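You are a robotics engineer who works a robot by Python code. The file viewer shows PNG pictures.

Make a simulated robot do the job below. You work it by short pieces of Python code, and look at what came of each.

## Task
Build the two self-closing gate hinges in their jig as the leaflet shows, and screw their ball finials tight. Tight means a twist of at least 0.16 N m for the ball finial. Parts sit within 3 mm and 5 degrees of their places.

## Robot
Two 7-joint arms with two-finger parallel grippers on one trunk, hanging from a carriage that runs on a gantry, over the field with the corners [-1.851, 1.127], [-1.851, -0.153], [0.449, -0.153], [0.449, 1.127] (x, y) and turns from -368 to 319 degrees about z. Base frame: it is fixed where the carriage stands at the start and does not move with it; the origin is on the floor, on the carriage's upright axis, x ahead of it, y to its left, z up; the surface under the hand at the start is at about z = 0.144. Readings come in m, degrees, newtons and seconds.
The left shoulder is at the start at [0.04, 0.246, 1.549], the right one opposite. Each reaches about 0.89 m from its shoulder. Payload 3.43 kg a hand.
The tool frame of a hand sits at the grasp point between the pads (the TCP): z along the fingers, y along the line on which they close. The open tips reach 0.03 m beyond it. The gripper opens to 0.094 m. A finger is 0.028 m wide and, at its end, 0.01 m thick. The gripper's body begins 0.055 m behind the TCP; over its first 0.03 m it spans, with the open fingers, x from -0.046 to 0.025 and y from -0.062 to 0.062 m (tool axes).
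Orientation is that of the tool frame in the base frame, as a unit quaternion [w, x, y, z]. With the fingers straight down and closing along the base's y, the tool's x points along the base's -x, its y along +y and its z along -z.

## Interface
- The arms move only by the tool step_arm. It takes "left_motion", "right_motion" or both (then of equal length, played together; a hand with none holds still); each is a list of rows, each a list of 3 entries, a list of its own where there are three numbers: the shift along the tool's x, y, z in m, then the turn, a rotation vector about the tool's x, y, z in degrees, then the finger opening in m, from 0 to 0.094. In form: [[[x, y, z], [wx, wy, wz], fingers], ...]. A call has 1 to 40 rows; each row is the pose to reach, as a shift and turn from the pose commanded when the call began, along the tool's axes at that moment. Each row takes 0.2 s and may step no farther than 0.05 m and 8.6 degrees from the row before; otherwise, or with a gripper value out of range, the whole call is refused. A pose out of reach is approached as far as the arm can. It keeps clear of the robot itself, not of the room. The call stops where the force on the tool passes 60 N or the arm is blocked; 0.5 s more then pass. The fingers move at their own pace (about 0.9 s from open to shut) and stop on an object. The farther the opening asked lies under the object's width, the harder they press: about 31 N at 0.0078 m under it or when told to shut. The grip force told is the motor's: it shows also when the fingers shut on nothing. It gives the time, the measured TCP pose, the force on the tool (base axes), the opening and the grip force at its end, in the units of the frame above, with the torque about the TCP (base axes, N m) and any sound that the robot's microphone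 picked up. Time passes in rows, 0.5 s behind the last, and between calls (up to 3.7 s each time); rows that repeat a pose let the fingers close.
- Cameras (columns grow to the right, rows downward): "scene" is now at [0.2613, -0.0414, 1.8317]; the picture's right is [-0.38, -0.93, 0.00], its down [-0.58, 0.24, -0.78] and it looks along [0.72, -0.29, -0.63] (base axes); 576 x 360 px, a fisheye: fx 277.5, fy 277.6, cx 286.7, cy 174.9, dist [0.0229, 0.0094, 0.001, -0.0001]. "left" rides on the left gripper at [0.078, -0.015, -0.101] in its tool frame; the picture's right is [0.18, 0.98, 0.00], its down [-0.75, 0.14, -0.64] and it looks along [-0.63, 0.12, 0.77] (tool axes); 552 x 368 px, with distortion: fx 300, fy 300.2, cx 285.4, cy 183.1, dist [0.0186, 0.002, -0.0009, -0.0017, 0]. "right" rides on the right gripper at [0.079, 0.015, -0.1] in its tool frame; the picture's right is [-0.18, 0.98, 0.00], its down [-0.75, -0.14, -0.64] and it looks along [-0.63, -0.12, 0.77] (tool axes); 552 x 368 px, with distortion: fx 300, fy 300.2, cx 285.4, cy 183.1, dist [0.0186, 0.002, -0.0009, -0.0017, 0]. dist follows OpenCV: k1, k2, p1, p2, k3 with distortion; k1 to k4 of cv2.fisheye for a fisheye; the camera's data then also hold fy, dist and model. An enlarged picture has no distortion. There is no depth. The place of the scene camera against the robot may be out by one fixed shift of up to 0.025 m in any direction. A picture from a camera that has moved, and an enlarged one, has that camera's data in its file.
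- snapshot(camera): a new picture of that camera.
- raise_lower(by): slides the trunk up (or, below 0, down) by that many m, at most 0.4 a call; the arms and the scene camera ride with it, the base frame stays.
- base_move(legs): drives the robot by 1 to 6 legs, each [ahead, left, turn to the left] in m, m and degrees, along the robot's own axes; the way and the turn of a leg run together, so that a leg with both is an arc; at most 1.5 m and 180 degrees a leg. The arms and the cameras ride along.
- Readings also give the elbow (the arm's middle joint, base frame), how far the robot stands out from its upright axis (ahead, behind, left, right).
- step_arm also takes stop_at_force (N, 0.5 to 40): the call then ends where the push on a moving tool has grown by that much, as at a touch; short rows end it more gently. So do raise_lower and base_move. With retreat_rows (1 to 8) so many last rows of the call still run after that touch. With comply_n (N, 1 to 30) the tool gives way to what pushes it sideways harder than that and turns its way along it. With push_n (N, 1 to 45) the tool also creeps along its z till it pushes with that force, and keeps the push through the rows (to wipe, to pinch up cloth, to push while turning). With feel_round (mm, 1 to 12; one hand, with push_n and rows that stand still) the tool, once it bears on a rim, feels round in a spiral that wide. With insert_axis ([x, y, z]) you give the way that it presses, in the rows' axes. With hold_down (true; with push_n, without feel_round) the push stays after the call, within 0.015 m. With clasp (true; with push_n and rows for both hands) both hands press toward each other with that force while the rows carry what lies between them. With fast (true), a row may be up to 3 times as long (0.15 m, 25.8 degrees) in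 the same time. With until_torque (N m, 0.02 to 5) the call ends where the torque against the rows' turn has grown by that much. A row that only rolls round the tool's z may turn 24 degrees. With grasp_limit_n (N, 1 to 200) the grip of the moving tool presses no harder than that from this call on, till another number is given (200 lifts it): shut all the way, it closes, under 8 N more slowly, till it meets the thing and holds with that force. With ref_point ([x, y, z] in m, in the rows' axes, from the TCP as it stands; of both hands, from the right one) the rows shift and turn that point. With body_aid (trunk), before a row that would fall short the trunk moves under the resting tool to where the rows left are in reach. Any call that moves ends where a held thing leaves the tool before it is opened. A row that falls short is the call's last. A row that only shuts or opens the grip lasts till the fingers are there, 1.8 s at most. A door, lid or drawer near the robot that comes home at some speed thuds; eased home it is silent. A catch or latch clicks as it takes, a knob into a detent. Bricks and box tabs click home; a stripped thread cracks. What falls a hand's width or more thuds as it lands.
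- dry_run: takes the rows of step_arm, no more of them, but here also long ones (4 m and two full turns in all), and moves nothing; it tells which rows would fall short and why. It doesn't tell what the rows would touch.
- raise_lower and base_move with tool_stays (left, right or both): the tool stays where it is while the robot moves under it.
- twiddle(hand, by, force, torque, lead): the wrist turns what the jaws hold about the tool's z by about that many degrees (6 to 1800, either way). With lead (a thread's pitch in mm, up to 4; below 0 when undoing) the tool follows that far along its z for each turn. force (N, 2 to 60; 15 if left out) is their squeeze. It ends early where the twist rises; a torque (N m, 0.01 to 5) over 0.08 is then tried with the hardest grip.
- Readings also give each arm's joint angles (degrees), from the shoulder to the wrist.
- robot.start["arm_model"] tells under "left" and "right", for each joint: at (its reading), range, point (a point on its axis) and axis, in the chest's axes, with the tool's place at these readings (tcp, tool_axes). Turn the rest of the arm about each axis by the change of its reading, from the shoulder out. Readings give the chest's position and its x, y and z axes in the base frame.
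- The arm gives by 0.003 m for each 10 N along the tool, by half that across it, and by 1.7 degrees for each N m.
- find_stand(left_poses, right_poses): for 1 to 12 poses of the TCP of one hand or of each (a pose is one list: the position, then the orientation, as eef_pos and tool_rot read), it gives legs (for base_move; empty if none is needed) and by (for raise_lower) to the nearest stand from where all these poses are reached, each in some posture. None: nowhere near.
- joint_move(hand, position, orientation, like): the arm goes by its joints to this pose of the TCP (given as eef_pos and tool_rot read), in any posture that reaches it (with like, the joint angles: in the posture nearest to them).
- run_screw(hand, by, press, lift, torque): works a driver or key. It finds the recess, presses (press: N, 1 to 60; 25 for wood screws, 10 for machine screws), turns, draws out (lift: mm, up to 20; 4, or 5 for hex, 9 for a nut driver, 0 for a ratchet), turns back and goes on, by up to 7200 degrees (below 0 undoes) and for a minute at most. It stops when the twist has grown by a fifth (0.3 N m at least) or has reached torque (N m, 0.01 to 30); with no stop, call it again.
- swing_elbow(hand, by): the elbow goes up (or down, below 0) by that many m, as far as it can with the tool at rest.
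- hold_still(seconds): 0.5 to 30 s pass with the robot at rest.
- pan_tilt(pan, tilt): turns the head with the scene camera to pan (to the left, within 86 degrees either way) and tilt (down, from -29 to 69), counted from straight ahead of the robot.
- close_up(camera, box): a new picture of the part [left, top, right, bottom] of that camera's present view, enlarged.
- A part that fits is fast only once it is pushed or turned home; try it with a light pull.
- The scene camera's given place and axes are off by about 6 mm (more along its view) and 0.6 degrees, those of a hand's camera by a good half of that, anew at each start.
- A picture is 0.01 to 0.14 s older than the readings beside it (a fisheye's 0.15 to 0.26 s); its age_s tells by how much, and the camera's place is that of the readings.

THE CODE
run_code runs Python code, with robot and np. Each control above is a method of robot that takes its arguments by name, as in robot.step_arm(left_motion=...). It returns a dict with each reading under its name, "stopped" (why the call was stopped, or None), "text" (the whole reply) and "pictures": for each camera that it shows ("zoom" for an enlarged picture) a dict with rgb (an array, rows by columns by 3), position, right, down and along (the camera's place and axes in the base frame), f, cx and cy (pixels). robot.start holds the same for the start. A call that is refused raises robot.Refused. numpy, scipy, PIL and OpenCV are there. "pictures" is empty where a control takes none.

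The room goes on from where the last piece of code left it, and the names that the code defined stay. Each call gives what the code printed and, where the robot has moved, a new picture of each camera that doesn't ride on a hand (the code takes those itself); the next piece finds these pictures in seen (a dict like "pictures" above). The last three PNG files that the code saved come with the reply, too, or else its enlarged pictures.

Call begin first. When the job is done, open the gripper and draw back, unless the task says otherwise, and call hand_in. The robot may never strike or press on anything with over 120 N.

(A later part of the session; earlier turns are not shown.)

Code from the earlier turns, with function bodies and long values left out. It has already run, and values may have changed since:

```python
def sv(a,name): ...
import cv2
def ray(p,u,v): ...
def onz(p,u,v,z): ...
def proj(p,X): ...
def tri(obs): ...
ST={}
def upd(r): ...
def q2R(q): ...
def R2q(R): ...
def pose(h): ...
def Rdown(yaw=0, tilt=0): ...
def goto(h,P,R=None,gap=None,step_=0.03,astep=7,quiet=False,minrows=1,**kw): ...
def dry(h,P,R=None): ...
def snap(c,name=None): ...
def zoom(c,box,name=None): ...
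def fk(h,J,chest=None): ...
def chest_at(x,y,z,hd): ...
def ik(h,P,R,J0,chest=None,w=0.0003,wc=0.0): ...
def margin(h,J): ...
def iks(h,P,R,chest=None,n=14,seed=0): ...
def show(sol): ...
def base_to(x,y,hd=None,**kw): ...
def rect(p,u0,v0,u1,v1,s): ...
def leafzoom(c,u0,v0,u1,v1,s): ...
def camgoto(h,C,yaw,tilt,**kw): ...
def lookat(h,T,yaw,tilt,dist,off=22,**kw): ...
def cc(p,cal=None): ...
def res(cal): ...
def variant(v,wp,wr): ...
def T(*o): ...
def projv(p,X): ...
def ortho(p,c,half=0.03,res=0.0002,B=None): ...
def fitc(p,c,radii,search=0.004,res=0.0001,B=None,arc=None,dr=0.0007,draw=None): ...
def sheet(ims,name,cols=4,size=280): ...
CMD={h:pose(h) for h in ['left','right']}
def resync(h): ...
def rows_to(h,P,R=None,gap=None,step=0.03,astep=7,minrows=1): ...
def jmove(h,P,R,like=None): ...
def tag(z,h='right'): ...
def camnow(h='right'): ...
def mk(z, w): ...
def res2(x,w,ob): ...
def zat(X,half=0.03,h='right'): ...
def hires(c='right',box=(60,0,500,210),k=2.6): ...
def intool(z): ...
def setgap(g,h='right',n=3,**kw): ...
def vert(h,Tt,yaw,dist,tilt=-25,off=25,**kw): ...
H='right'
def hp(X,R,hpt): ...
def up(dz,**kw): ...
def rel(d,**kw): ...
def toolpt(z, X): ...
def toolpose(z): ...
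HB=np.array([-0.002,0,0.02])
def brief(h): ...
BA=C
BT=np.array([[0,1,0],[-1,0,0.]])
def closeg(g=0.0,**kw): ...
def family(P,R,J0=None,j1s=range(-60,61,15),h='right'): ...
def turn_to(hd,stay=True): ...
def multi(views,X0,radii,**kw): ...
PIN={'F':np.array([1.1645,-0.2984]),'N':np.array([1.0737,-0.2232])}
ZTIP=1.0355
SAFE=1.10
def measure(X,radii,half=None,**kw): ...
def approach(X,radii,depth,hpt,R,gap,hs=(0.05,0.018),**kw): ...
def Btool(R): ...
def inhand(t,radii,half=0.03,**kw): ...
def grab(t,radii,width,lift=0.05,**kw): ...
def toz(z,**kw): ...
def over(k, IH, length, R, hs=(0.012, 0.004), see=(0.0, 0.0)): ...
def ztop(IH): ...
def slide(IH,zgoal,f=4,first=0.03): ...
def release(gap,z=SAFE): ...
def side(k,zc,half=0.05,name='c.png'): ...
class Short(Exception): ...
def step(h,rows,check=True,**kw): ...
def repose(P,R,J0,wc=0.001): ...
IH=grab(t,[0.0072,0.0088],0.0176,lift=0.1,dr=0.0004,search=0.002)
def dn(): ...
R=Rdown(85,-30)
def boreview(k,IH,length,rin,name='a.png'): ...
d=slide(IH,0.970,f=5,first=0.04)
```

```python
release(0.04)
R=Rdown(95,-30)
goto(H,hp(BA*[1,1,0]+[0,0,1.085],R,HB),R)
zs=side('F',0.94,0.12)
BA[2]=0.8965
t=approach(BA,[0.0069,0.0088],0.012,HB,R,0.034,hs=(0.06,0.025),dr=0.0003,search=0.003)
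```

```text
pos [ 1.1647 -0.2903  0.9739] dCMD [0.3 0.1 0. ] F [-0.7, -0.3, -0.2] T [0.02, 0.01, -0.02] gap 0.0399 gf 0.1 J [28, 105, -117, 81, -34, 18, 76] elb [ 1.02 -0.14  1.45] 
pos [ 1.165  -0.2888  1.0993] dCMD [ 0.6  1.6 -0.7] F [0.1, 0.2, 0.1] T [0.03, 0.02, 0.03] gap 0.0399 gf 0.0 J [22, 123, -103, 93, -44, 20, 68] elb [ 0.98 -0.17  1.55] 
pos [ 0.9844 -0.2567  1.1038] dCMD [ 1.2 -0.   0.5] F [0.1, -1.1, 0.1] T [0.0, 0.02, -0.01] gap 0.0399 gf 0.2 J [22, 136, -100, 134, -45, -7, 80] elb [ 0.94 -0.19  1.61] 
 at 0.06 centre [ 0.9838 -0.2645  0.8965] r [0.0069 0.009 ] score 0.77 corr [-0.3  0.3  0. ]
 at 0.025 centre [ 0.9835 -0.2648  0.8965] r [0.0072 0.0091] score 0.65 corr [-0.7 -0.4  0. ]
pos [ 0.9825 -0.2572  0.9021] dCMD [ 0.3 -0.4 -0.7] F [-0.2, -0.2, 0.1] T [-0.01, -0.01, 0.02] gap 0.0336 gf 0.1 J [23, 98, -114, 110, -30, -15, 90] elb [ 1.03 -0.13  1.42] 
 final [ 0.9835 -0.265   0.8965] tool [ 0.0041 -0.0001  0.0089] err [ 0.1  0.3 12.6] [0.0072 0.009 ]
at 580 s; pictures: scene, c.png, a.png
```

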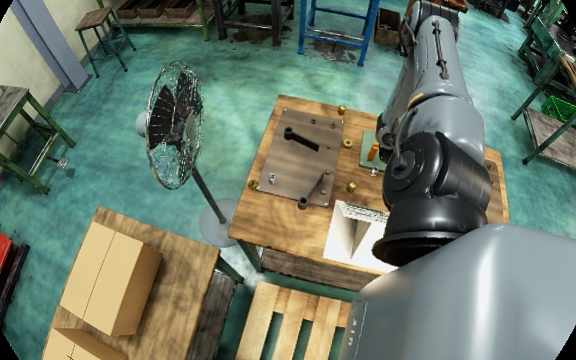

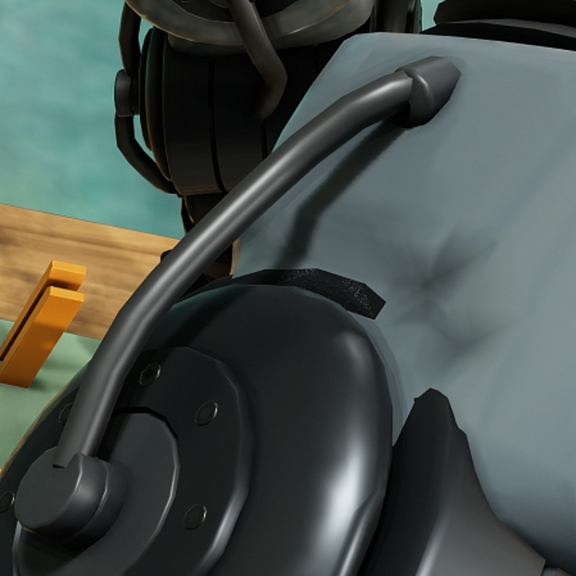

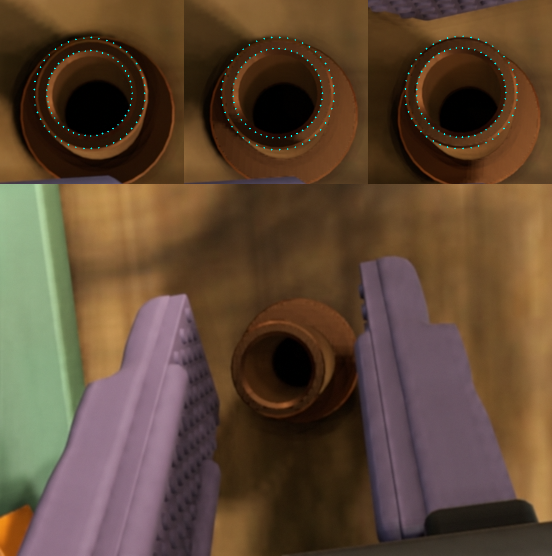

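```python
IH=grab(t,[0.0072,0.0088],0.0176,lift=0.1,dr=0.0004,search=0.002)
Cb,im,z=inhand(IH+0.047*dn(),[0.0065],dr=0.0004,search=0.003,half=0.02)
IH[1]=-0.0002
toz(1.125,quiet=True)
R=Rdown(95,-30)
goto(H,hp([*PIN['N']+[0,0.035],1.11],R,IH),R)
def over2(k,IH,length,R,back=0.032,hh=0.004,rin=0.0065):
    tip=np.array([*PIN[k],ZTIP]); fw=R[:,0]*[1,1,0]; fw/=np.linalg.norm(fw)
    goto(H,hp(tip+[0,0,length+0.008]-fw*back,R,IH),R,quiet=True,step_=0.02)
    C,t,rr,s_,im,z=measure(tip,[0.004],half=0.02,dr=0.0001,search=0.002)
    e=R@(t-IH)-fw*back; print(' tip',C,rr,round(s_,2),'err',np.round(e*1000,1)); e[2]=0
    sv(im,'b.png')
    if np.linalg.norm(e)>0.003: print('BIG'); e*=0
    goto(H,hp(tip+e+[0,0,length+0.008],R,IH),R,quiet=True,step_=0.012)
    up(hh-0.008)
    boreview(k,IH,length,rin)
over2('N',IH,0.048,R)
```

```text
pos [ 0.982  -0.2567  0.9021] dCMD [-0.2  0.1 -0.7] F [-1.0, -0.2, -0.2] T [0.01, 0.06, 0.01] gap 0.017 gf 30.6 J [23, 98, -114, 110, -30, -15, 90] elb [ 1.03 -0.13  1.42] 
pos [ 0.982  -0.2559  1.0036] dCMD [-0.2  0.9  0.8] F [1.1, 0.3, 0.7] T [-0.01, -0.01, -0.03] gap 0.0001 gf 24.5 J [26, 117, -110, 124, -39, -15, 84] elb [ 1.   -0.17  1.52] 
 in hand [ 0.0059 -0.0025  0.01  ] [0.0072 0.01  ] 0.17 shift [ 1.8 -2.3  1. ]
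 in hand [-0.0189  0.0008  0.05  ] [0.0059] 0.22 shift [-1.2  3.2 -0.7]
resync stopped in row 2 (right hand): the held thing left the tool; the commanded pose is now the measured one [-0.0014  0.0001 -0.121 ] [ 0.3176 -0.0641 -0.2806]
pos [ 1.0736 -0.1783  1.1162] dCMD [ 1.  -0.1  0.5] F [0.0, -0.8, 0.1] T [0.0, 0.01, -0.04] gap 0.0001 gf 24.6 J [24, 129, -83, 118, -60, 6, 78] elb [ 0.97 -0.18  1.58] 
 tip [ 1.0739 -0.2236  1.0355] [0.0043] 0.74 err [ -0.7  -0.5 -56.3]
pos [ 1.0721 -0.2151  1.0919] dCMD [ 0.2 -1.4 -1.3] F [0.0, 0.4, 0.2] T [0.0, 0.01, -0.05] gap 0.0001 gf 24.4 J [24, 128, -92, 117, -53, 3, 76] elb [ 0.97 -0.18  1.58]
at 590 s; pictures: scene, b.png, a.png
```

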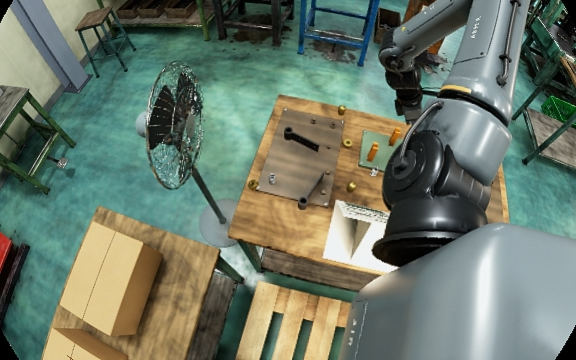

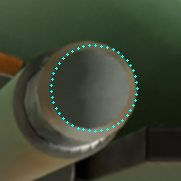

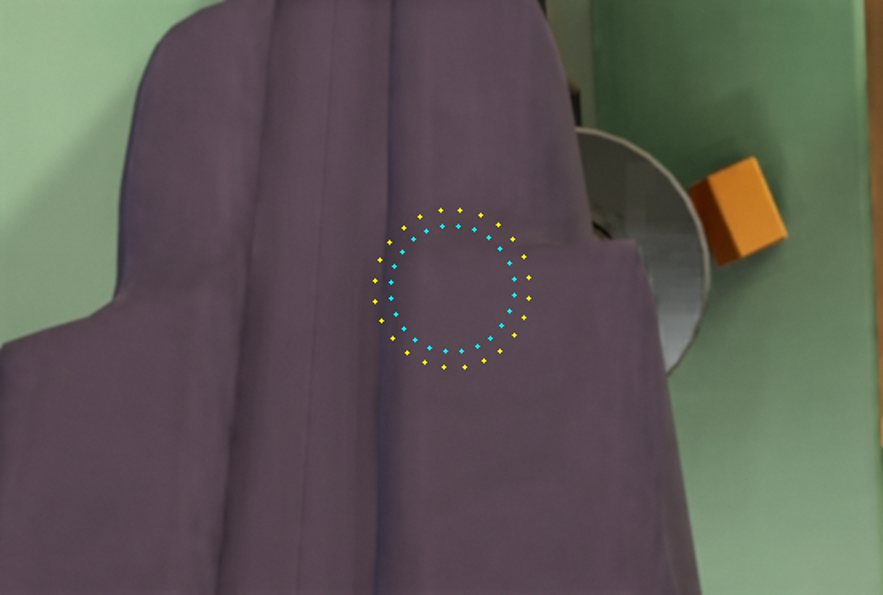

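```python
goto(H,CMD[H][0]*[1,1,0]+[0,0,1.13],gap=0.094)
lookat(H,[0.99,-0.265,0.85],95,-20,0.38,22)
V=hires('right'); sv(V['rgb'],'a.png')
import glob,os
print(sorted(glob.glob('*.png'),key=os.path.getmtime)[-25:])
```

```text
pos [ 1.0733 -0.2135  1.1296] dCMD [ 1.4  0.2 -0.4] F [0.8, 0.0, 0.2] T [0.03, -0.01, -0.01] gap 0.0939 gf 0.1 J [24, 134, -89, 119, -55, 7, 74] elb [ 0.95 -0.19  1.6 ] 
pos [ 0.9911 -0.2384  1.1086] dCMD [-0.2 -0.4 -0.2] F [-0.1, 0.7, 0.1] T [0.02, -0.01, 0.01] gap 0.0939 gf 0.1 J [32, 144, -103, 134, -42, -2, 71] elb [ 0.91 -0.25  1.62] 
['left.png', 'right.png', 's.png', 'h.png', 'z.png', 'v3.png', 'v0.png', 'v1.png', 'v2.png', 'f1.png', 'f2.png', 'c.png', 'b.png', 'a.png']
at 593 s; pictures: scene, a.png
```

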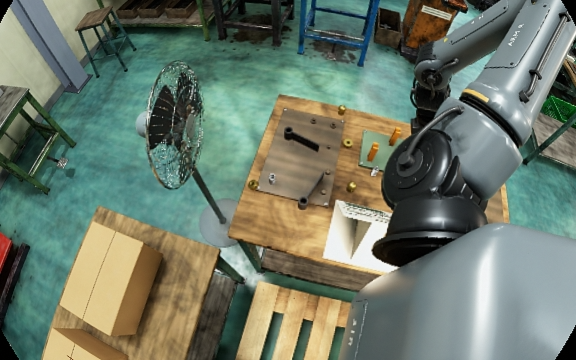

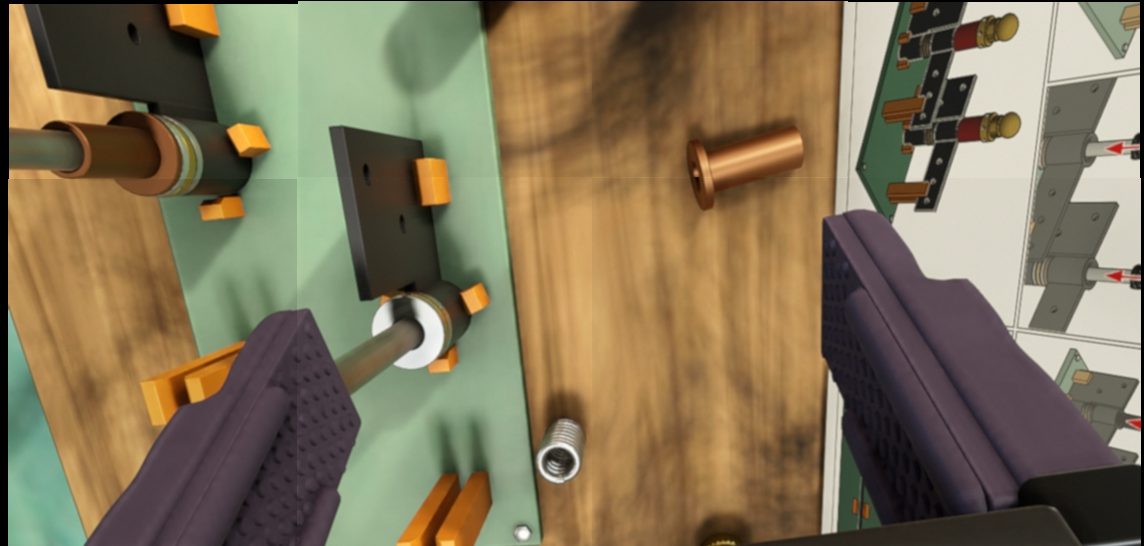

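```python
XB=onz(cc(V),750,160,0.86); print(XB)
goto(H,[1.0,-0.27,1.1],Rdown(150,-15))
lookat(H,XB,190,-10,0.3,22)
V1_=zat(XB,0.04)
lookat(H,XB,110,-15,0.3,22)
V2_=zat(XB,0.04)
sv(np.hstack([ortho(v,[XB[0],XB[1],0.86],0.04,0.000125) for v in [V1_,V2_]]),'a.png')
```

```text
[ 0.9272 -0.2786  0.86  ]
pos [ 1.0013 -0.2708  1.0997] dCMD [ 1.3 -0.8 -0.3] F [-0.5, -0.1, 0.7] T [0.01, -0.01, 0.01] gap 0.0939 gf 0.1 J [11, 139, -124, 134, 10, -10, 6] elb [ 0.93 -0.17  1.64] 
pos [ 0.9296 -0.273   1.0414] dCMD [ 1.5 -0.6  0.2] F [-0.7, 0.4, -0.2] T [0.01, 0.04, -0.04] gap 0.0939 gf 0.1 J [19, 123, -145, 134, 35, -15, -46] elb [ 0.98 -0.19  1.56] 
pos [ 0.9297 -0.2649  1.0404] dCMD [ 1.6 -1.4 -0.3] F [-0.2, -0.1, -0.3] T [-0.01, 0.02, -0.01] gap 0.0939 gf 0.1 J [15, 127, -121, 138, -2, -21, 53] elb [ 0.97 -0.17  1.58]
at 599 s; pictures: scene, a.png
```

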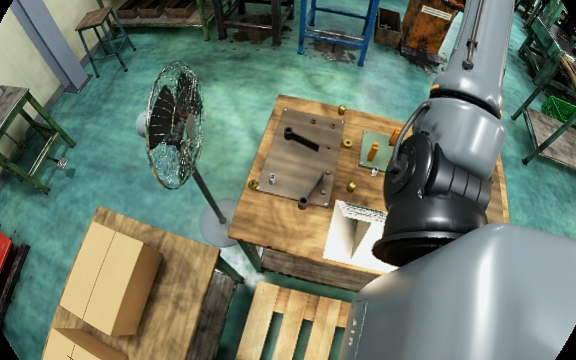

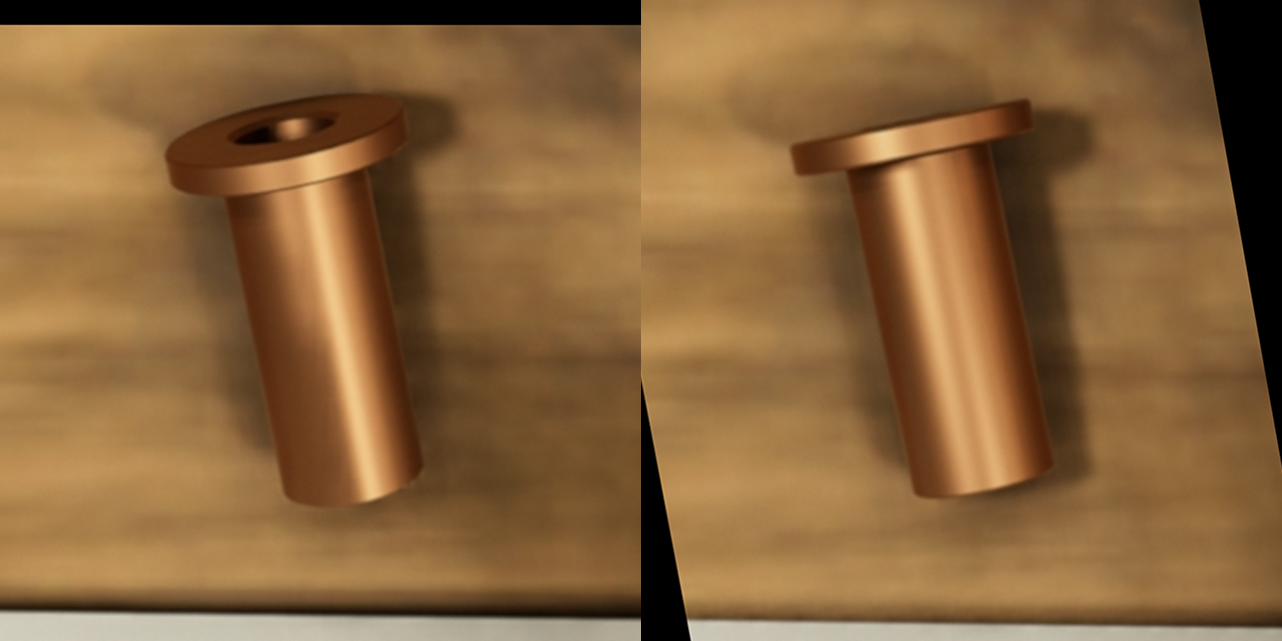

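```python
_step2=step
class Lost(Exception): pass
HOLD={'w':None}
def step(h,rows,check=True,**kw):
    r=_step2(h,rows,check,**kw)
    if HOLD['w'] is not None and rows[-1][2]<HOLD['w']-0.003 and (ST[h+'_finger_gap']<HOLD['w']-0.0055 or 'left the tool' in (r['stopped'] or '')):
        print(r['text']); raise Lost(ST[h+'_finger_gap'])
    return r
goto(H,[0.97,-0.27,1.06],Rdown(150,0),gap=0.036)
turn_to(68)
R=Rdown(191,0); XB=np.array([0.927,-0.2785,0.861])
goto(H,XB+[0,0,0.10],R)
goto(H,XB+[0,0,0.045],R,step_=0.01,stop_at_force=5)
z=zat(XB,0.04); t=toolpt(z,XB); print(t)
im=ortho(intool(z),[0,0,t[2]],0.035,0.000125,B=BT); cv2.drawMarker(im,(280,280),(0,255,255),0,500,1); sv(im,'a.png')
```

```text
pos [ 0.9724 -0.2698  1.06  ] dCMD [2.4 0.2 0. ] F [-0.5, 0.4, 0.0] T [0.0, -0.02, 0.05] gap 0.0357 gf 0.1 J [14, 131, -130, 128, 16, 4, 5] elb [ 0.96 -0.18  1.6 ] 
[0.4399, -0.1441, 68.3] None
pos [ 0.9719 -0.2696  1.0601] dCMD [1.9 0.4 0.1] F [0.0, 0.4, 0.4] T [0.0, 0.0, -0.02] gap 0.0357 gf 0.0 J [4, 132, -82, 133, -11, -1, 14] elb [ 0.93 -0.31  1.61] 
pos [ 0.9251 -0.2796  0.9603] dCMD [-1.9 -1.1 -0.7] F [-0.1, -0.3, 0.1] T [-0.04, 0.01, -0.01] gap 0.0357 gf 0.1 J [-2, 112, -85, 129, -3, -16, -30] elb [ 0.99 -0.31  1.51] 
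pos [ 0.9259 -0.2788  0.9062] dCMD [-1.1 -0.3  0.2] F [0.2, 0.3, -0.6] T [-0.01, 0.03, -0.03] gap 0.0357 gf 0.1 J [-2, 102, -85, 121, -3, -18, -31] elb [ 1.   -0.32  1.45] 
[ 0.0005 -0.0002  0.0451]
at 609 s; pictures: scene, a.png
```

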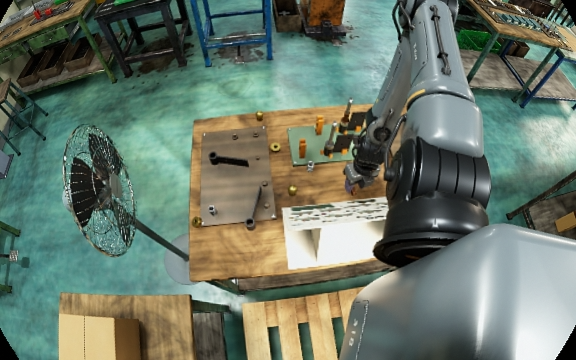

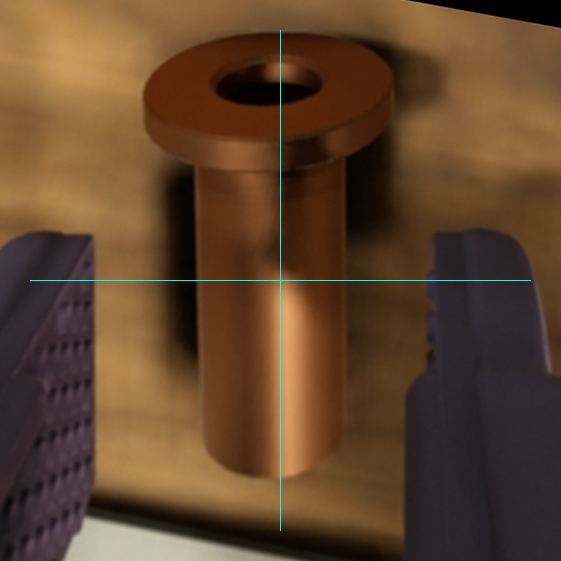

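```python
rel(CMD[H][1]@np.array([0,-0.001,0]),quiet=True)
toz(0.884,step_=0.003,stop_at_force=4)
up(-0.008,step_=0.0006,stop_at_force=4); print('touch',CMD[H][0][2])
up(0.001,quiet=True); ZL=CMD[H][0][2]
goto(H,None,None,gap=0.023,minrows=3,quiet=True)
closeg(grasp_limit_n=20); HOLD['w']=0.0176
up(0.01,step_=0.002)
r=upd(robot.hold_still(seconds=2)); brief(H)
z=zat(CMD[H][0]+[0,0,-0.02],0.04); sv(z['rgb'],'a.png')
```

```text
pos [ 0.9254 -0.2784  0.8845] dCMD [-1.4 -0.9  0.5] F [0.5, -0.7, -0.6] T [-0.01, -0.03, 0.0] gap 0.0357 gf 0.1 J [-2, 99, -84, 117, -3, -19, -31] elb [ 1.   -0.32  1.43] 
pos [ 0.926  -0.2789  0.8802] dCMD [-0.8 -1.4  0. ] F [-0.7, 0.4, -0.7] T [0.04, 0.01, 0.03] gap 0.0357 gf 0.0 J [-2, 98, -84, 117, -3, -19, -31] elb [ 1.   -0.32  1.42] stopped in row 12 (right hand): the force on the tool changed by as mu
touch 0.8802
pos [ 0.9262 -0.2786  0.8811] dCMD [-0.6 -1.1 -0.1] F [0.2, 0.6, 1.1] T [0.02, -0.03, 0.02] gap 0.017 gf 18.4 J [-2, 98, -84, 117, -3, -19, -31] elb [ 1.   -0.32  1.42] 
pos [ 0.9243 -0.2775  0.8902] dCMD [-2.5  0.  -1. ] F [-0.2, 0.5, -0.1] T [0.0, -0.01, -0.01] gap 0.017 gf 17.6 J [-2, 100, -84, 118, -3, -19, -31] elb [ 1.   -0.33  1.43] 
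pos [ 0.9244 -0.2776  0.8902] dCMD [-2.4 -0.1 -1. ] F [-1.7, -0.1, -1.5] T [-0.01, 0.03, 0.03] gap 0.017 gf 17.9 J [-2, 100, -84, 118, -3, -19, -31] elb [ 1.   -0.33  1.43]
at 620 s; pictures: scene, a.png
```

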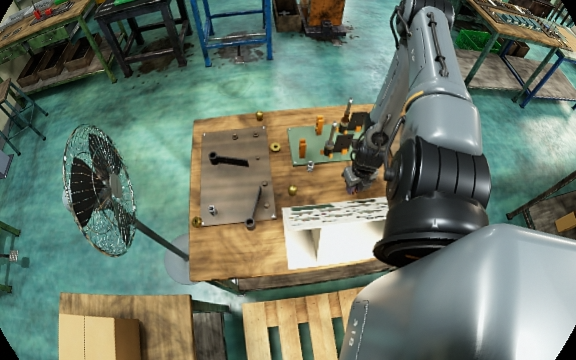

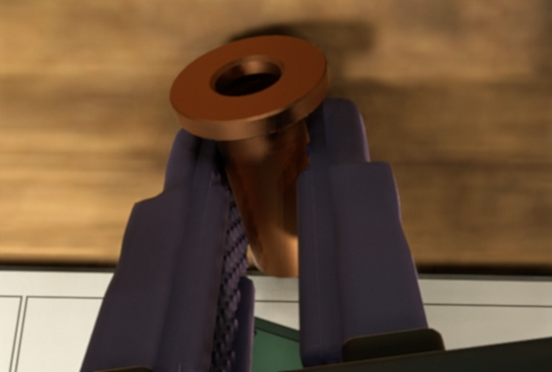

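```python
XT=np.array([1.08,-0.55,0.872])
def best(P,R,ch,n=5):
    out=[]
    for j7 in [-130,-40,50,140]:
        J,e=ik(H,np.array(P),R,[10,90,-85,85,0,0,j7],ch,wc=0.002)
        if e<0.002: out.append((margin(H,J).min(),np.round(J).astype(int).tolist(),np.round(fk(H,J,ch)[2][3],2).tolist()))
    return max(out) if out else None
ch=chest_at(0.44,-0.146,1.41,50)
for phi in [-90,-60,-30,0,30,60]:
    R=Rdown(phi,40); print('pick',phi,best(hp(XT,R,[0.007,0,0.0235]),R,ch),'| lay',best(XT+[0,0,0.02],Rdown(phi+180,0),ch))
for yaw in [90,120,150,180,210]:
    R=Rdown(yaw,-58); print('stand',yaw,best(hp(XT+[0,0,0.02],R,[0.007,0,0.0235]),R,ch))
```

```text
pick -90 (np.float64(29.53088773096208), [-19, 29, 30, 74, 44, -85, 67], [0.75, -0.44, 1.13]) | lay (np.float64(53.71898829790804), [-1, 93, -76, 71, -14, 22, 46], [0.92, -0.49, 1.4])
pick -60 (np.float64(15.614894606949747), [7, 89, -73, 87, -39, -36, -156], [0.92, -0.48, 1.37]) | lay (np.float64(53.71743552478465), [-1, 93, -76, 71, -14, 22, 16], [0.92, -0.49, 1.4])
pick -30 (np.float64(4.79875245999267), [3, 93, -88, 93, 3, -39, 167], [0.92, -0.49, 1.4]) | lay (np.float64(53.71656321903663), [-1, 93, -76, 71, -14, 22, -14], [0.92, -0.49, 1.4])
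pick 0 (np.float64(35.816143838337695), [-13, 91, -88, 85, 38, -25, 136], [0.91, -0.5, 1.38]) | lay (np.float64(53.71599418098795), [-1, 93, -76, 71, -14, 22, -44], [0.92, -0.49, 1.4])
pick 30 (np.float64(28.640544780448188), [-22, 84, -87, 67, 55, -3, 119], [0.9, -0.51, 1.35]) | lay (np.float64(53.71023458788676), [-2, 93, -75, 71, -14, 22, -74], [0.92, -0.49, 1.4])
pick 60 (np.float64(26.91131767509141), [-38, 72, -57, 41, 57, 35, 104], [0.85, -0.53, 1.3]) | lay (np.float64(53.68667333967106), [-3, 93, -74, 71, -13, 22, -104], [0.92, -0.49, 1.4])
stand 90 (np.float64(7.241120314305249), [46, 65, -108, 56, -77, -24, 57], [0.95, -0.37, 1.28])
stand 120 (np.float64(24.57729166793797), [0, 78, -59, 83, -59, -60, 34], [0.91, -0.47, 1.31])
stand 150 (np.float64(50.4015507267589), [-9, 86, -80, 94, 19, -63, -24], [0.91, -0.49, 1.36])
stand 180 (np.float64(21.350192690982773), [-21, 80, -86, 79, 63, -40, -58], [0.89, -0.51, 1.32])
stand 210 (np.float64(12.88837403405158), [-40, 69, -64, 53, 71, -2, -65], [0.83, -0.54, 1.29])
at 620 s; pictures: none, as the robot has not moved
```

```python
toz(0.945,step_=0.01)
goto(H,[0.96,-0.42,0.95],Rdown(185,0),step_=0.015)
turn_to(50)
R=Rdown(180,0)
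goto(H,[1.10,-0.585,0.94],R,step_=0.015)
toz(ZL+0.012+0.004,step_=0.005,stop_at_force=4)
up(-0.007,step_=0.0006,stop_at_force=4); print(CMD[H][0][2]-ZL)
HOLD['w']=None
goto(H,None,None,gap=0.021,minrows=4)
goto(H,None,None,gap=0.04,minrows=4)
up(0.05,step_=0.01)
XT=np.array([1.10,-0.585,0.873])
lookat(H,XT,180,-20,0.25,22,gap=0.06)
V1_=zat(XT,0.04); sv(ortho(V1_,XT,0.04,0.000125),'a.png')
```

```text
pos [ 0.9255 -0.2787  0.9439] dCMD [-1.3 -1.2 -1.1] F [-0.5, 0.4, -0.5] T [0.03, 0.02, 0.01] gap 0.017 gf 17.8 J [-3, 109, -84, 126, -3, -17, -30] elb [ 0.99 -0.32  1.49] 
pos [ 0.9593 -0.4225  0.9504] dCMD [-0.7 -2.5  0.4] F [-0.3, -0.2, -0.3] T [-0.01, -0.02, 0.0] gap 0.017 gf 17.7 J [-8, 108, -104, 112, 22, -3, -33] elb [ 0.99 -0.32  1.48] 
[0.439, -0.1429, 49.9] None
pos [ 0.9594 -0.4207  0.9499] dCMD [-0.6 -0.7 -0.1] F [-0.1, -0.3, -0.6] T [-0.01, -0.01, 0.02] gap 0.017 gf 17.8 J [-4, 110, -71, 114, -14, -4, -37] elb [ 0.91 -0.47  1.49] 
pos [ 1.0997 -0.5849  0.9402] dCMD [-0.3  0.1  0.2] F [0.2, 0.0, -1.1] T [0.02, 0.01, 0.0] gap 0.017 gf 18.0 J [-7, 99, -75, 69, -10, 29, -43] elb [ 0.92 -0.48  1.43] 
pos [ 1.0997 -0.5844  0.8961] dCMD [-0.3  0.6 -1.1] F [0.5, -0.3, -0.9] T [0.04, 0.0, 0.0] gap 0.017 gf 18.2 J [-6, 91, -72, 62, -13, 29, -46] elb [ 0.92 -0.49  1.38] 
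pos [ 1.1006 -0.5853  0.8931] dCMD [ 0.6 -0.3  0. ] F [-0.2, -0.8, 0.0] T [-0.01, 0.0, -0.02] gap 0.017 gf 18.3 J [-6, 91, -72, 61, -13, 29, -47] elb [ 0.92 -0.49  1.38] stopped in row 9 (right hand): the force on the tool changed by as muc
0.011900000000000022
pos [ 1.1006 -0.5853  0.8931] dCMD [ 0.6 -0.3  0. ] F [-0.1, -1.0, 0.2] T [0.0, 0.02, 0.01] gap 0.0211 gf 0.1 J [-6, 91, -72, 61, -13, 29, -47] elb [ 0.92 -0.49  1.38] 
pos [ 1.1006 -0.5853  0.8931] dCMD [ 0.6 -0.3  0. ] F [-0.7, 0.3, -0.1] T [0.02, 0.01, -0.01] gap 0.0404 gf 0.1 J [-6, 91, -72, 61, -13, 29, -47] elb [ 0.92 -0.49  1.38] 
pos [ 1.0989 -0.5851  0.9422] dCMD [-1.1 -0.1 -0.9] F [0.7, -0.1, 0.4] T [0.01, 0.0, 0.02] gap 0.0404 gf 0.0 J [-7, 100, -75, 70, -9, 29, -42] elb [ 0.92 -0.49  1.43] 
pos [ 1.0692 -0.5772  1.0019] dCMD [0.5 0.3 0. ] F [-0.1, -0.2, -0.8] T [-0.03, -0.01, 0.0] gap 0.0601 gf 0.1 J [-3, 113, -93, 96, 18, 2, -38] elb [ 0.9  -0.48  1.51]
at 640 s; pictures: scene, a.png
```

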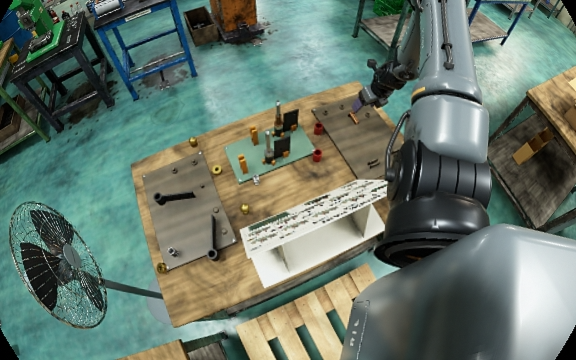

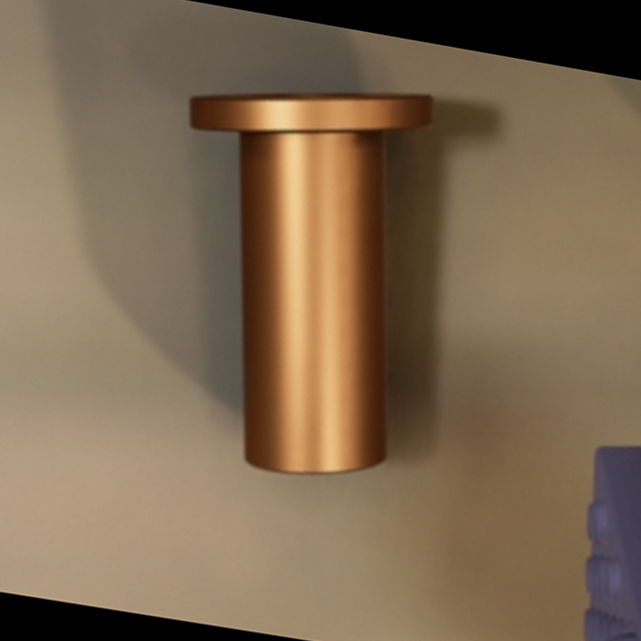

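```python
HT=np.array([0.007,0,0.0224]); XH=np.array([1.0985,-0.5843,0.873])
goto(H,[1.09,-0.585,1.0],Rdown(90,0),gap=0.036)
goto(H,[1.09,-0.585,0.99],Rdown(20,10))
R=Rdown(0.5,40)
goto(H,hp(XH+[0,0,0.06],R,HT),R)
goto(H,hp(XH+[0,0,0.025],R,HT),R,step_=0.006,stop_at_force=4)
z=zat(XH,0.04); im=np.array(z['rgb']).copy()
ax=np.array([np.cos(np.radians(8.4)),0.008,np.sin(np.radians(8.4))]); e1=np.array([0,1.,0]); e2=np.cross(ax,e1)
def drawbush(z,im):
    for s_,r_ in [(-0.016,0.0088),(0.026,0.015),(0.030,0.015)]:
        for th in np.radians(np.arange(0,360,10)):
            u,v=proj(cc(z),XH+ax*s_+r_*(np.cos(th)*e1+np.sin(th)*e2)); cv2.circle(im,(int(round(u)),int(round(v))),1,(0,255,255),-1)
drawbush(z,im); sv(cv2.resize(im,None,fx=1.6,fy=1.6,interpolation=cv2.INTER_CUBIC),'a.png')
c=snap('scene'); u,v=proj(c,CMD[H][0]+[-0.1,0.0,0.0]); zs=zoom('scene',[u-45,v-45,u+45,v+45],'c.png')
```

```text
pos [ 1.0912 -0.584   1.    ] dCMD [1.2 1.  0. ] F [-0.4, -0.8, 0.0] T [0.0, 0.01, -0.01] gap 0.0359 gf 0.0 J [12, 108, -86, 79, -18, 29, 42] elb [ 0.9  -0.5   1.48] 
pos [ 1.0895 -0.5852  0.9904] dCMD [-0.5 -0.2  0.4] F [-0.2, -0.4, 0.7] T [0.02, -0.01, 0.01] gap 0.0359 gf 0.0 J [35, 110, -105, 82, -12, 21, 109] elb [ 0.87 -0.53  1.48] 
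pos [ 1.0889 -0.5854  0.9544] dCMD [-0.6 -1.  -0.3] F [-0.6, 0.7, -0.6] T [0.0, -0.02, -0.03] gap 0.0359 gf 0.0 J [48, 106, -136, 89, 29, -13, 127] elb [ 0.86 -0.54  1.44] 
pos [ 1.0895 -0.5829  0.9202] dCMD [0.  1.5 0.5] F [0.2, 1.2, 0.0] T [-0.01, -0.01, 0.02] gap 0.0359 gf 0.0 J [42, 95, -140, 82, 36, -17, 136] elb [ 0.9  -0.51  1.4 ]
at 649 s; pictures: scene, a.png, c.png
```

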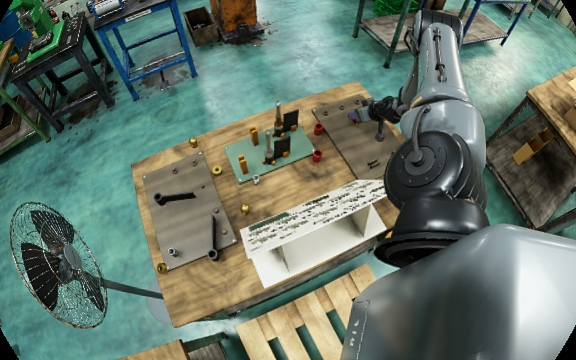

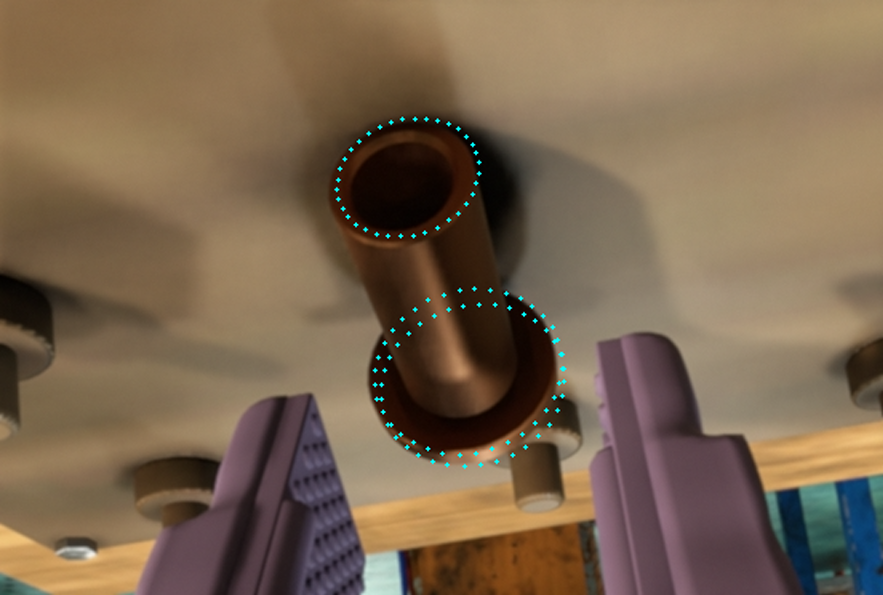

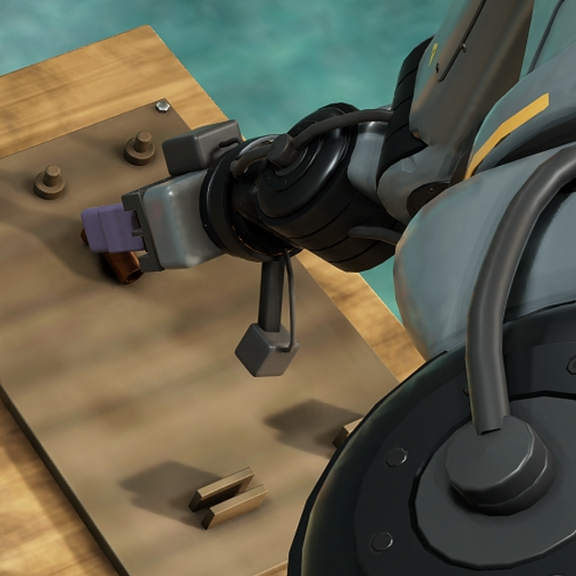

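```python
XH[1]-=0.0008
goto(H,hp(XH+[0,0,0.003],R,HT),R,step_=0.003,stop_at_force=4)
if not ST['stopped']: up(-0.003,step_=0.0006,stop_at_force=4)
if ST['stopped']: up(0.0008)
goto(H,None,None,gap=0.023,minrows=3,quiet=True)
p0,R0=CMD[H]; HTa=R0.T@(XH-p0); AXT=R0.T@ax; print(HTa,AXT)
closeg(grasp_limit_n=20); HOLD['w']=0.0176
up(0.012,step_=0.002)
z=zat(CMD[H][0]+R@HTa,0.035); im=np.array(z['rgb']).copy()
def drawbush_t(z,im,Hc,A):
    e1=np.array([0,1.,0]); e2=np.cross(A,e1); e2/=np.linalg.norm(e2)
    for s_,r_ in [(-0.016,0.0088),(0.026,0.015),(0.030,0.015)]:
        for th in np.radians(np.arange(0,360,10)):
            u,v=proj(intool(z),Hc+A*s_+r_*(np.cos(th)*e1+np.sin(th)*e2)); cv2.circle(im,(int(round(u)),int(round(v))),1,(0,255,255),-1)
drawbush_t(z,im,HTa,AXT); sv(cv2.resize(im,None,fx=1.6,fy=1.6,interpolation=cv2.INTER_CUBIC),'a.png')
```

```text
pos [ 1.0877 -0.5863  0.8971] dCMD [-1.8 -1.1 -0.6] F [-0.2, -0.7, 0.9] T [0.04, 0.01, 0.03] gap 0.0359 gf 0.1 J [39, 89, -143, 77, 39, -20, 141] elb [ 0.91 -0.49  1.37] 
pos [ 1.0889 -0.584   0.8945] dCMD [-0.6  1.2 -0.2] F [1.1, 0.5, -0.9] T [-0.03, -0.01, 0.03] gap 0.0359 gf 0.1 J [39, 89, -144, 77, 39, -20, 142] elb [ 0.91 -0.49  1.37] 
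[0.007  0.     0.0224] [-0.8518 -0.0006  0.524 ]
pos [ 1.0888 -0.5843  0.8944] dCMD [-0.7  0.9 -0.3] F [0.4, 0.4, -0.8] T [0.02, 0.01, 0.02] gap 0.017 gf 18.2 J [39, 89, -144, 77, 39, -20, 142] elb [ 0.91 -0.49  1.37] 
pos [ 1.09   -0.5862  0.9068] dCMD [ 0.5 -1.   0.1] F [0.0, 0.1, -0.2] T [-0.01, 0.01, -0.01] gap 0.017 gf 17.6 J [40, 92, -142, 79, 38, -19, 139] elb [ 0.9  -0.5   1.39]
at 657 s; pictures: scene, a.png
```

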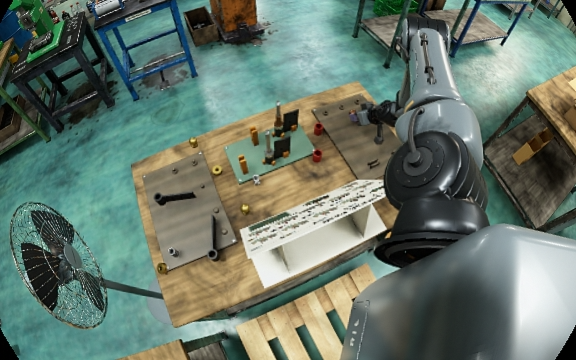

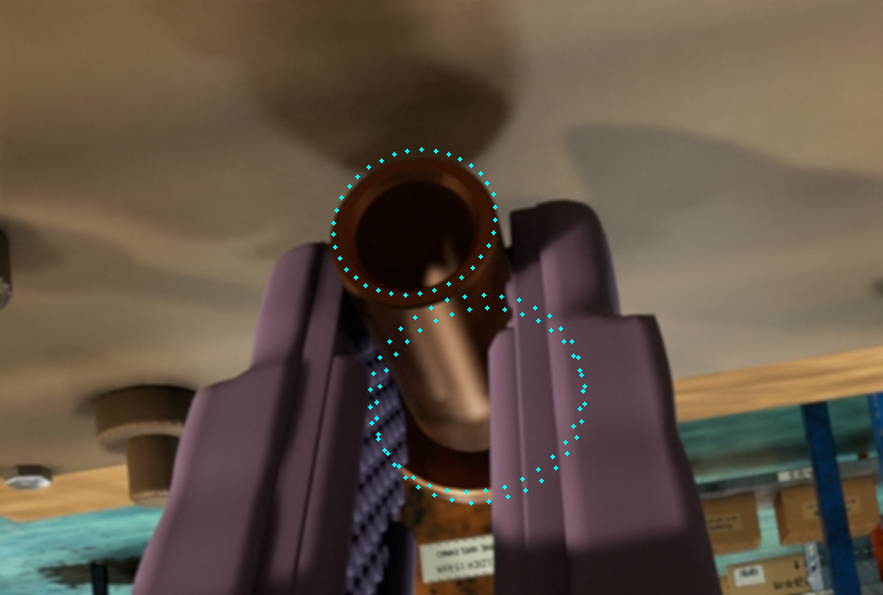

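```python
XU=np.array([1.10,-0.58,0.94])
goto(H,hp(XU,R,HTa),R,step_=0.008)
for yaw,tilt in [(30,15),(80,0),(130,-25),(150,-58.4)]:
    R=Rdown(yaw,tilt); goto(H,hp(XU,R,HTa),R,astep=6)
print(R@AXT)
goto(H,hp(XU*[1,1,0]+[0,0,0.897],R,HTa),R,step_=0.004,stop_at_force=4)
if not ST['stopped']: up(-0.009,step_=0.0006,stop_at_force=4)
print('hold z',ztop(HTa))
c=snap('scene'); u,v=proj(c,CMD[H][0]+[-0.04,0.01,0.0]); zs=zoom('scene',[u-30,v-30,u+30,v+30],'c.png')
z=zat(CMD[H][0]+R@HTa,0.035); im=np.array(z['rgb']).copy(); drawbush_t(z,im,HTa,AXT); sv(im,'a.png')
```

```text
pos [ 1.0903 -0.5793  0.9614] dCMD [-0.7  0.8 -0.3] F [0.0, 0.6, -0.2] T [-0.02, 0.0, 0.01] gap 0.017 gf 17.7 J [29, 103, -124, 90, 33, -16, 132] elb [ 0.88 -0.52  1.44] 
pos [ 1.1013 -0.5796  0.9644] dCMD [ 0.5 -0.1  1. ] F [0.3, -0.5, -0.8] T [0.0, 0.02, 0.0] gap 0.017 gf 17.8 J [21, 104, -105, 78, 8, 21, 109] elb [ 0.89 -0.51  1.46] 
pos [ 1.1014 -0.573   0.9627] dCMD [0.2 0.1 0.3] F [-0.6, 0.4, -0.8] T [0.04, 0.01, -0.02] gap 0.017 gf 17.7 J [5, 102, -80, 74, -16, 28, 54] elb [ 0.91 -0.49  1.45] 
pos [ 1.0896 -0.5678  0.9564] dCMD [-0.2  0.1 -0.9] F [0.5, 0.0, -0.4] T [0.02, -0.01, 0.0] gap 0.017 gf 17.7 J [-6, 105, -72, 92, -17, -11, 12] elb [ 0.92 -0.48  1.47] 
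pos [ 1.0803 -0.5698  0.9462] dCMD [-0.  -1.2  0.4] F [0.1, -0.1, -0.2] T [0.0, 0.0, 0.01] gap 0.017 gf 18.1 J [-16, 95, -76, 97, 17, -60, -18] elb [ 0.92 -0.49  1.41] 
[ 0.0003  0.0005 -1.    ]
pos [ 1.0797 -0.5683  0.9031] dCMD [-0.6  0.3  0.3] F [0.9, 0.5, -0.7] T [0.0, 0.02, -0.01] gap 0.017 gf 18.1 J [-15, 87, -75, 89, 18, -58, -22] elb [ 0.91 -0.49  1.36] 
pos [ 1.0801 -0.568   0.8972] dCMD [-0.2  0.6  0. ] F [-0.5, -0.2, 0.0] T [0.02, -0.01, -0.01] gap 0.017 gf 17.9 J [-15, 86, -74, 88, 18, -58, -22] elb [ 0.91 -0.49  1.35] stopped in row 14 (right hand): the force on the tool changed by as mu
hold z 0.8914248042452715
at 673 s; pictures: scene, c.png, a.png
```

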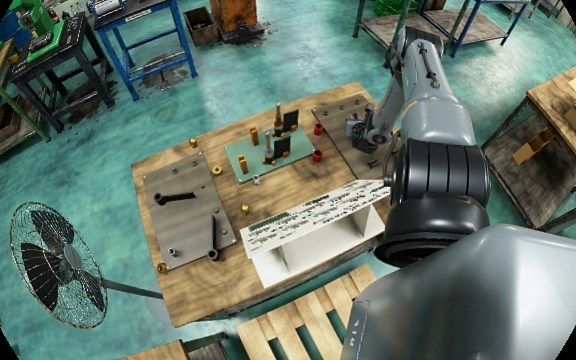

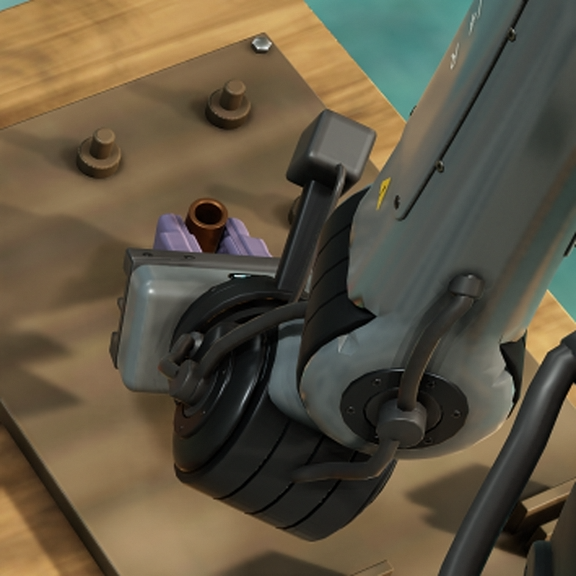

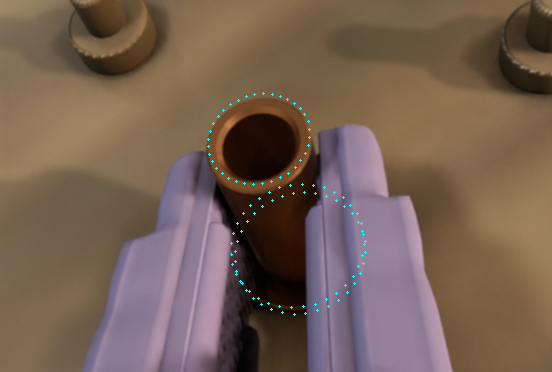

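```python
HOLD['w']=None
goto(H,None,None,gap=0.021,minrows=4,quiet=True)
goto(H,None,None,gap=0.04,minrows=4)
up(0.06,step_=0.01)
HB2=np.array([-0.004,0,0.018])
R=Rdown(150,-30)
BA=np.array([1.10,-0.58,0.908])
t=approach(BA,[0.0069,0.0088],0.018,HB2,R,0.036,hs=(0.07,0.032),dr=0.0003,search=0.003)
```

```text
pos [ 1.0801 -0.568   0.8972] dCMD [-0.2  0.6  0. ] F [0.2, 0.4, -0.7] T [0.01, 0.02, 0.03] gap 0.0402 gf 0.0 J [-15, 86, -74, 88, 18, -58, -22] elb [ 0.91 -0.49  1.35] 
pos [ 1.0806 -0.569   0.9567] dCMD [ 0.3 -0.4 -0.5] F [0.3, 0.3, 0.5] T [-0.02, -0.03, 0.0] gap 0.0402 gf 0.1 J [-16, 97, -76, 99, 17, -60, -17] elb [ 0.92 -0.48  1.42] 
 at 0.07 centre [ 1.1001 -0.5792  0.908 ] r [0.0068 0.009 ] score 0.93 corr [0.7 1.3 0. ]
 at 0.032 centre [ 1.0994 -0.5802  0.908 ] r [0.0064 0.009 ] score 0.9 corr [-0.8 -1.   0. ]
pos [ 1.0956 -0.5761  0.9068] dCMD [ 0.5  0.8 -0.8] F [-0.2, 0.2, -0.1] T [0.0, 0.03, -0.01] gap 0.0362 gf 0.0 J [-14, 97, -73, 86, 1, -19, -9] elb [ 0.92 -0.48  1.42] 
 final [ 1.099  -0.5792  0.908 ] tool [0.0044 0.0002 0.0019] err [-0.7  0.2 18.2] [0.0072 0.0088]
at 685 s; pictures: scene, a.png
```

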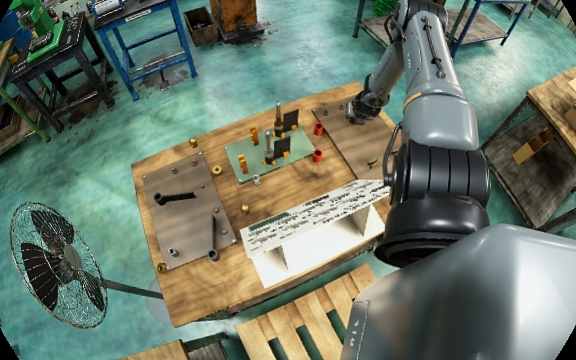

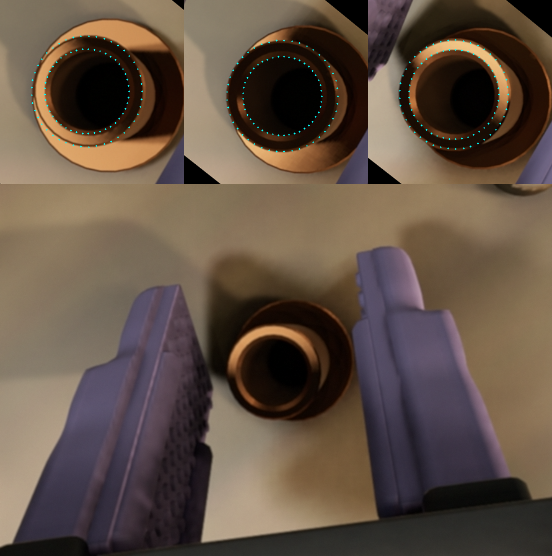

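```python
def grab(t,radii,width,lift=0.05,force=20,**kw):
    goto(H,None,None,gap=width+0.005,minrows=3,quiet=True)
    closeg(grasp_limit_n=force); HOLD['w']=width
    up(0.006,step_=0.002,quiet=True,stop_at_force=8)
    if ST['stopped']: print('STOP',ST['stopped'])
    C1,im,z=inhand(t,radii,**kw)
    upd(robot.hold_still(seconds=2)); print(' gap',ST['right_finger_gap'])
    C2,im,z=inhand(C1,radii,**kw)
    up(lift-0.006,step_=0.008)
    C,im,z=inhand(C2,radii,**kw)
    sv(np.hstack([z['rgb'],cv2.resize(im,(z['rgb'].shape[0],)*2)]),'a.png'); return C
def release(gap,z=SAFE):
    w=HOLD['w']; HOLD['w']=None
    if w: goto(H,None,None,gap=w+0.004,minrows=3,quiet=True)
    setgap(gap,n=3); brief(H)
    up(0.02,step_=0.005,stop_at_force=5,quiet=True)
    if ST['stopped']: print('STOP',ST['stopped']); return
    toz(z,step_=0.015)
IH=grab(t,[0.0072,0.0088],0.0176,lift=0.04,dr=0.0003,search=0.002)
Cb,im,z=inhand(IH+0.045*dn(),[0.0064],dr=0.0002,search=0.002,half=0.02)
```

```text
pos [ 1.0957 -0.5759  0.9068] dCMD [ 0.6  1.  -0.8] F [-1.0, -0.8, 0.8] T [0.02, 0.05, -0.03] gap 0.0172 gf 18.0 J [-14, 97, -73, 86, 1, -19, -9] elb [ 0.92 -0.48  1.42] 
 in hand [ 0.0044 -0.0002  0.0019] [0.0072 0.0088] 0.74 shift [-0.1 -0.3 -0. ]
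 gap 0.0172
 in hand [ 0.0044 -0.0002  0.0019] [0.0072 0.0088] 0.76 shift [-0.  0. -0.]
pos [ 1.0943 -0.5766  0.9469] dCMD [-0.8  0.3 -0.7] F [-0.3, -0.2, -0.9] T [0.02, 0.03, -0.02] gap 0.0172 gf 18.1 J [-14, 104, -75, 92, 2, -18, -7] elb [ 0.92 -0.47  1.46] 
 in hand [ 0.0044 -0.0001  0.0019] [0.0073 0.0088] 0.75 shift [0. 0. 0.]
 in hand [-0.0181 -0.0001  0.0408] [0.0065] 0.77 shift [0.  0.1 0. ]
at 692 s; pictures: scene, a.png
```

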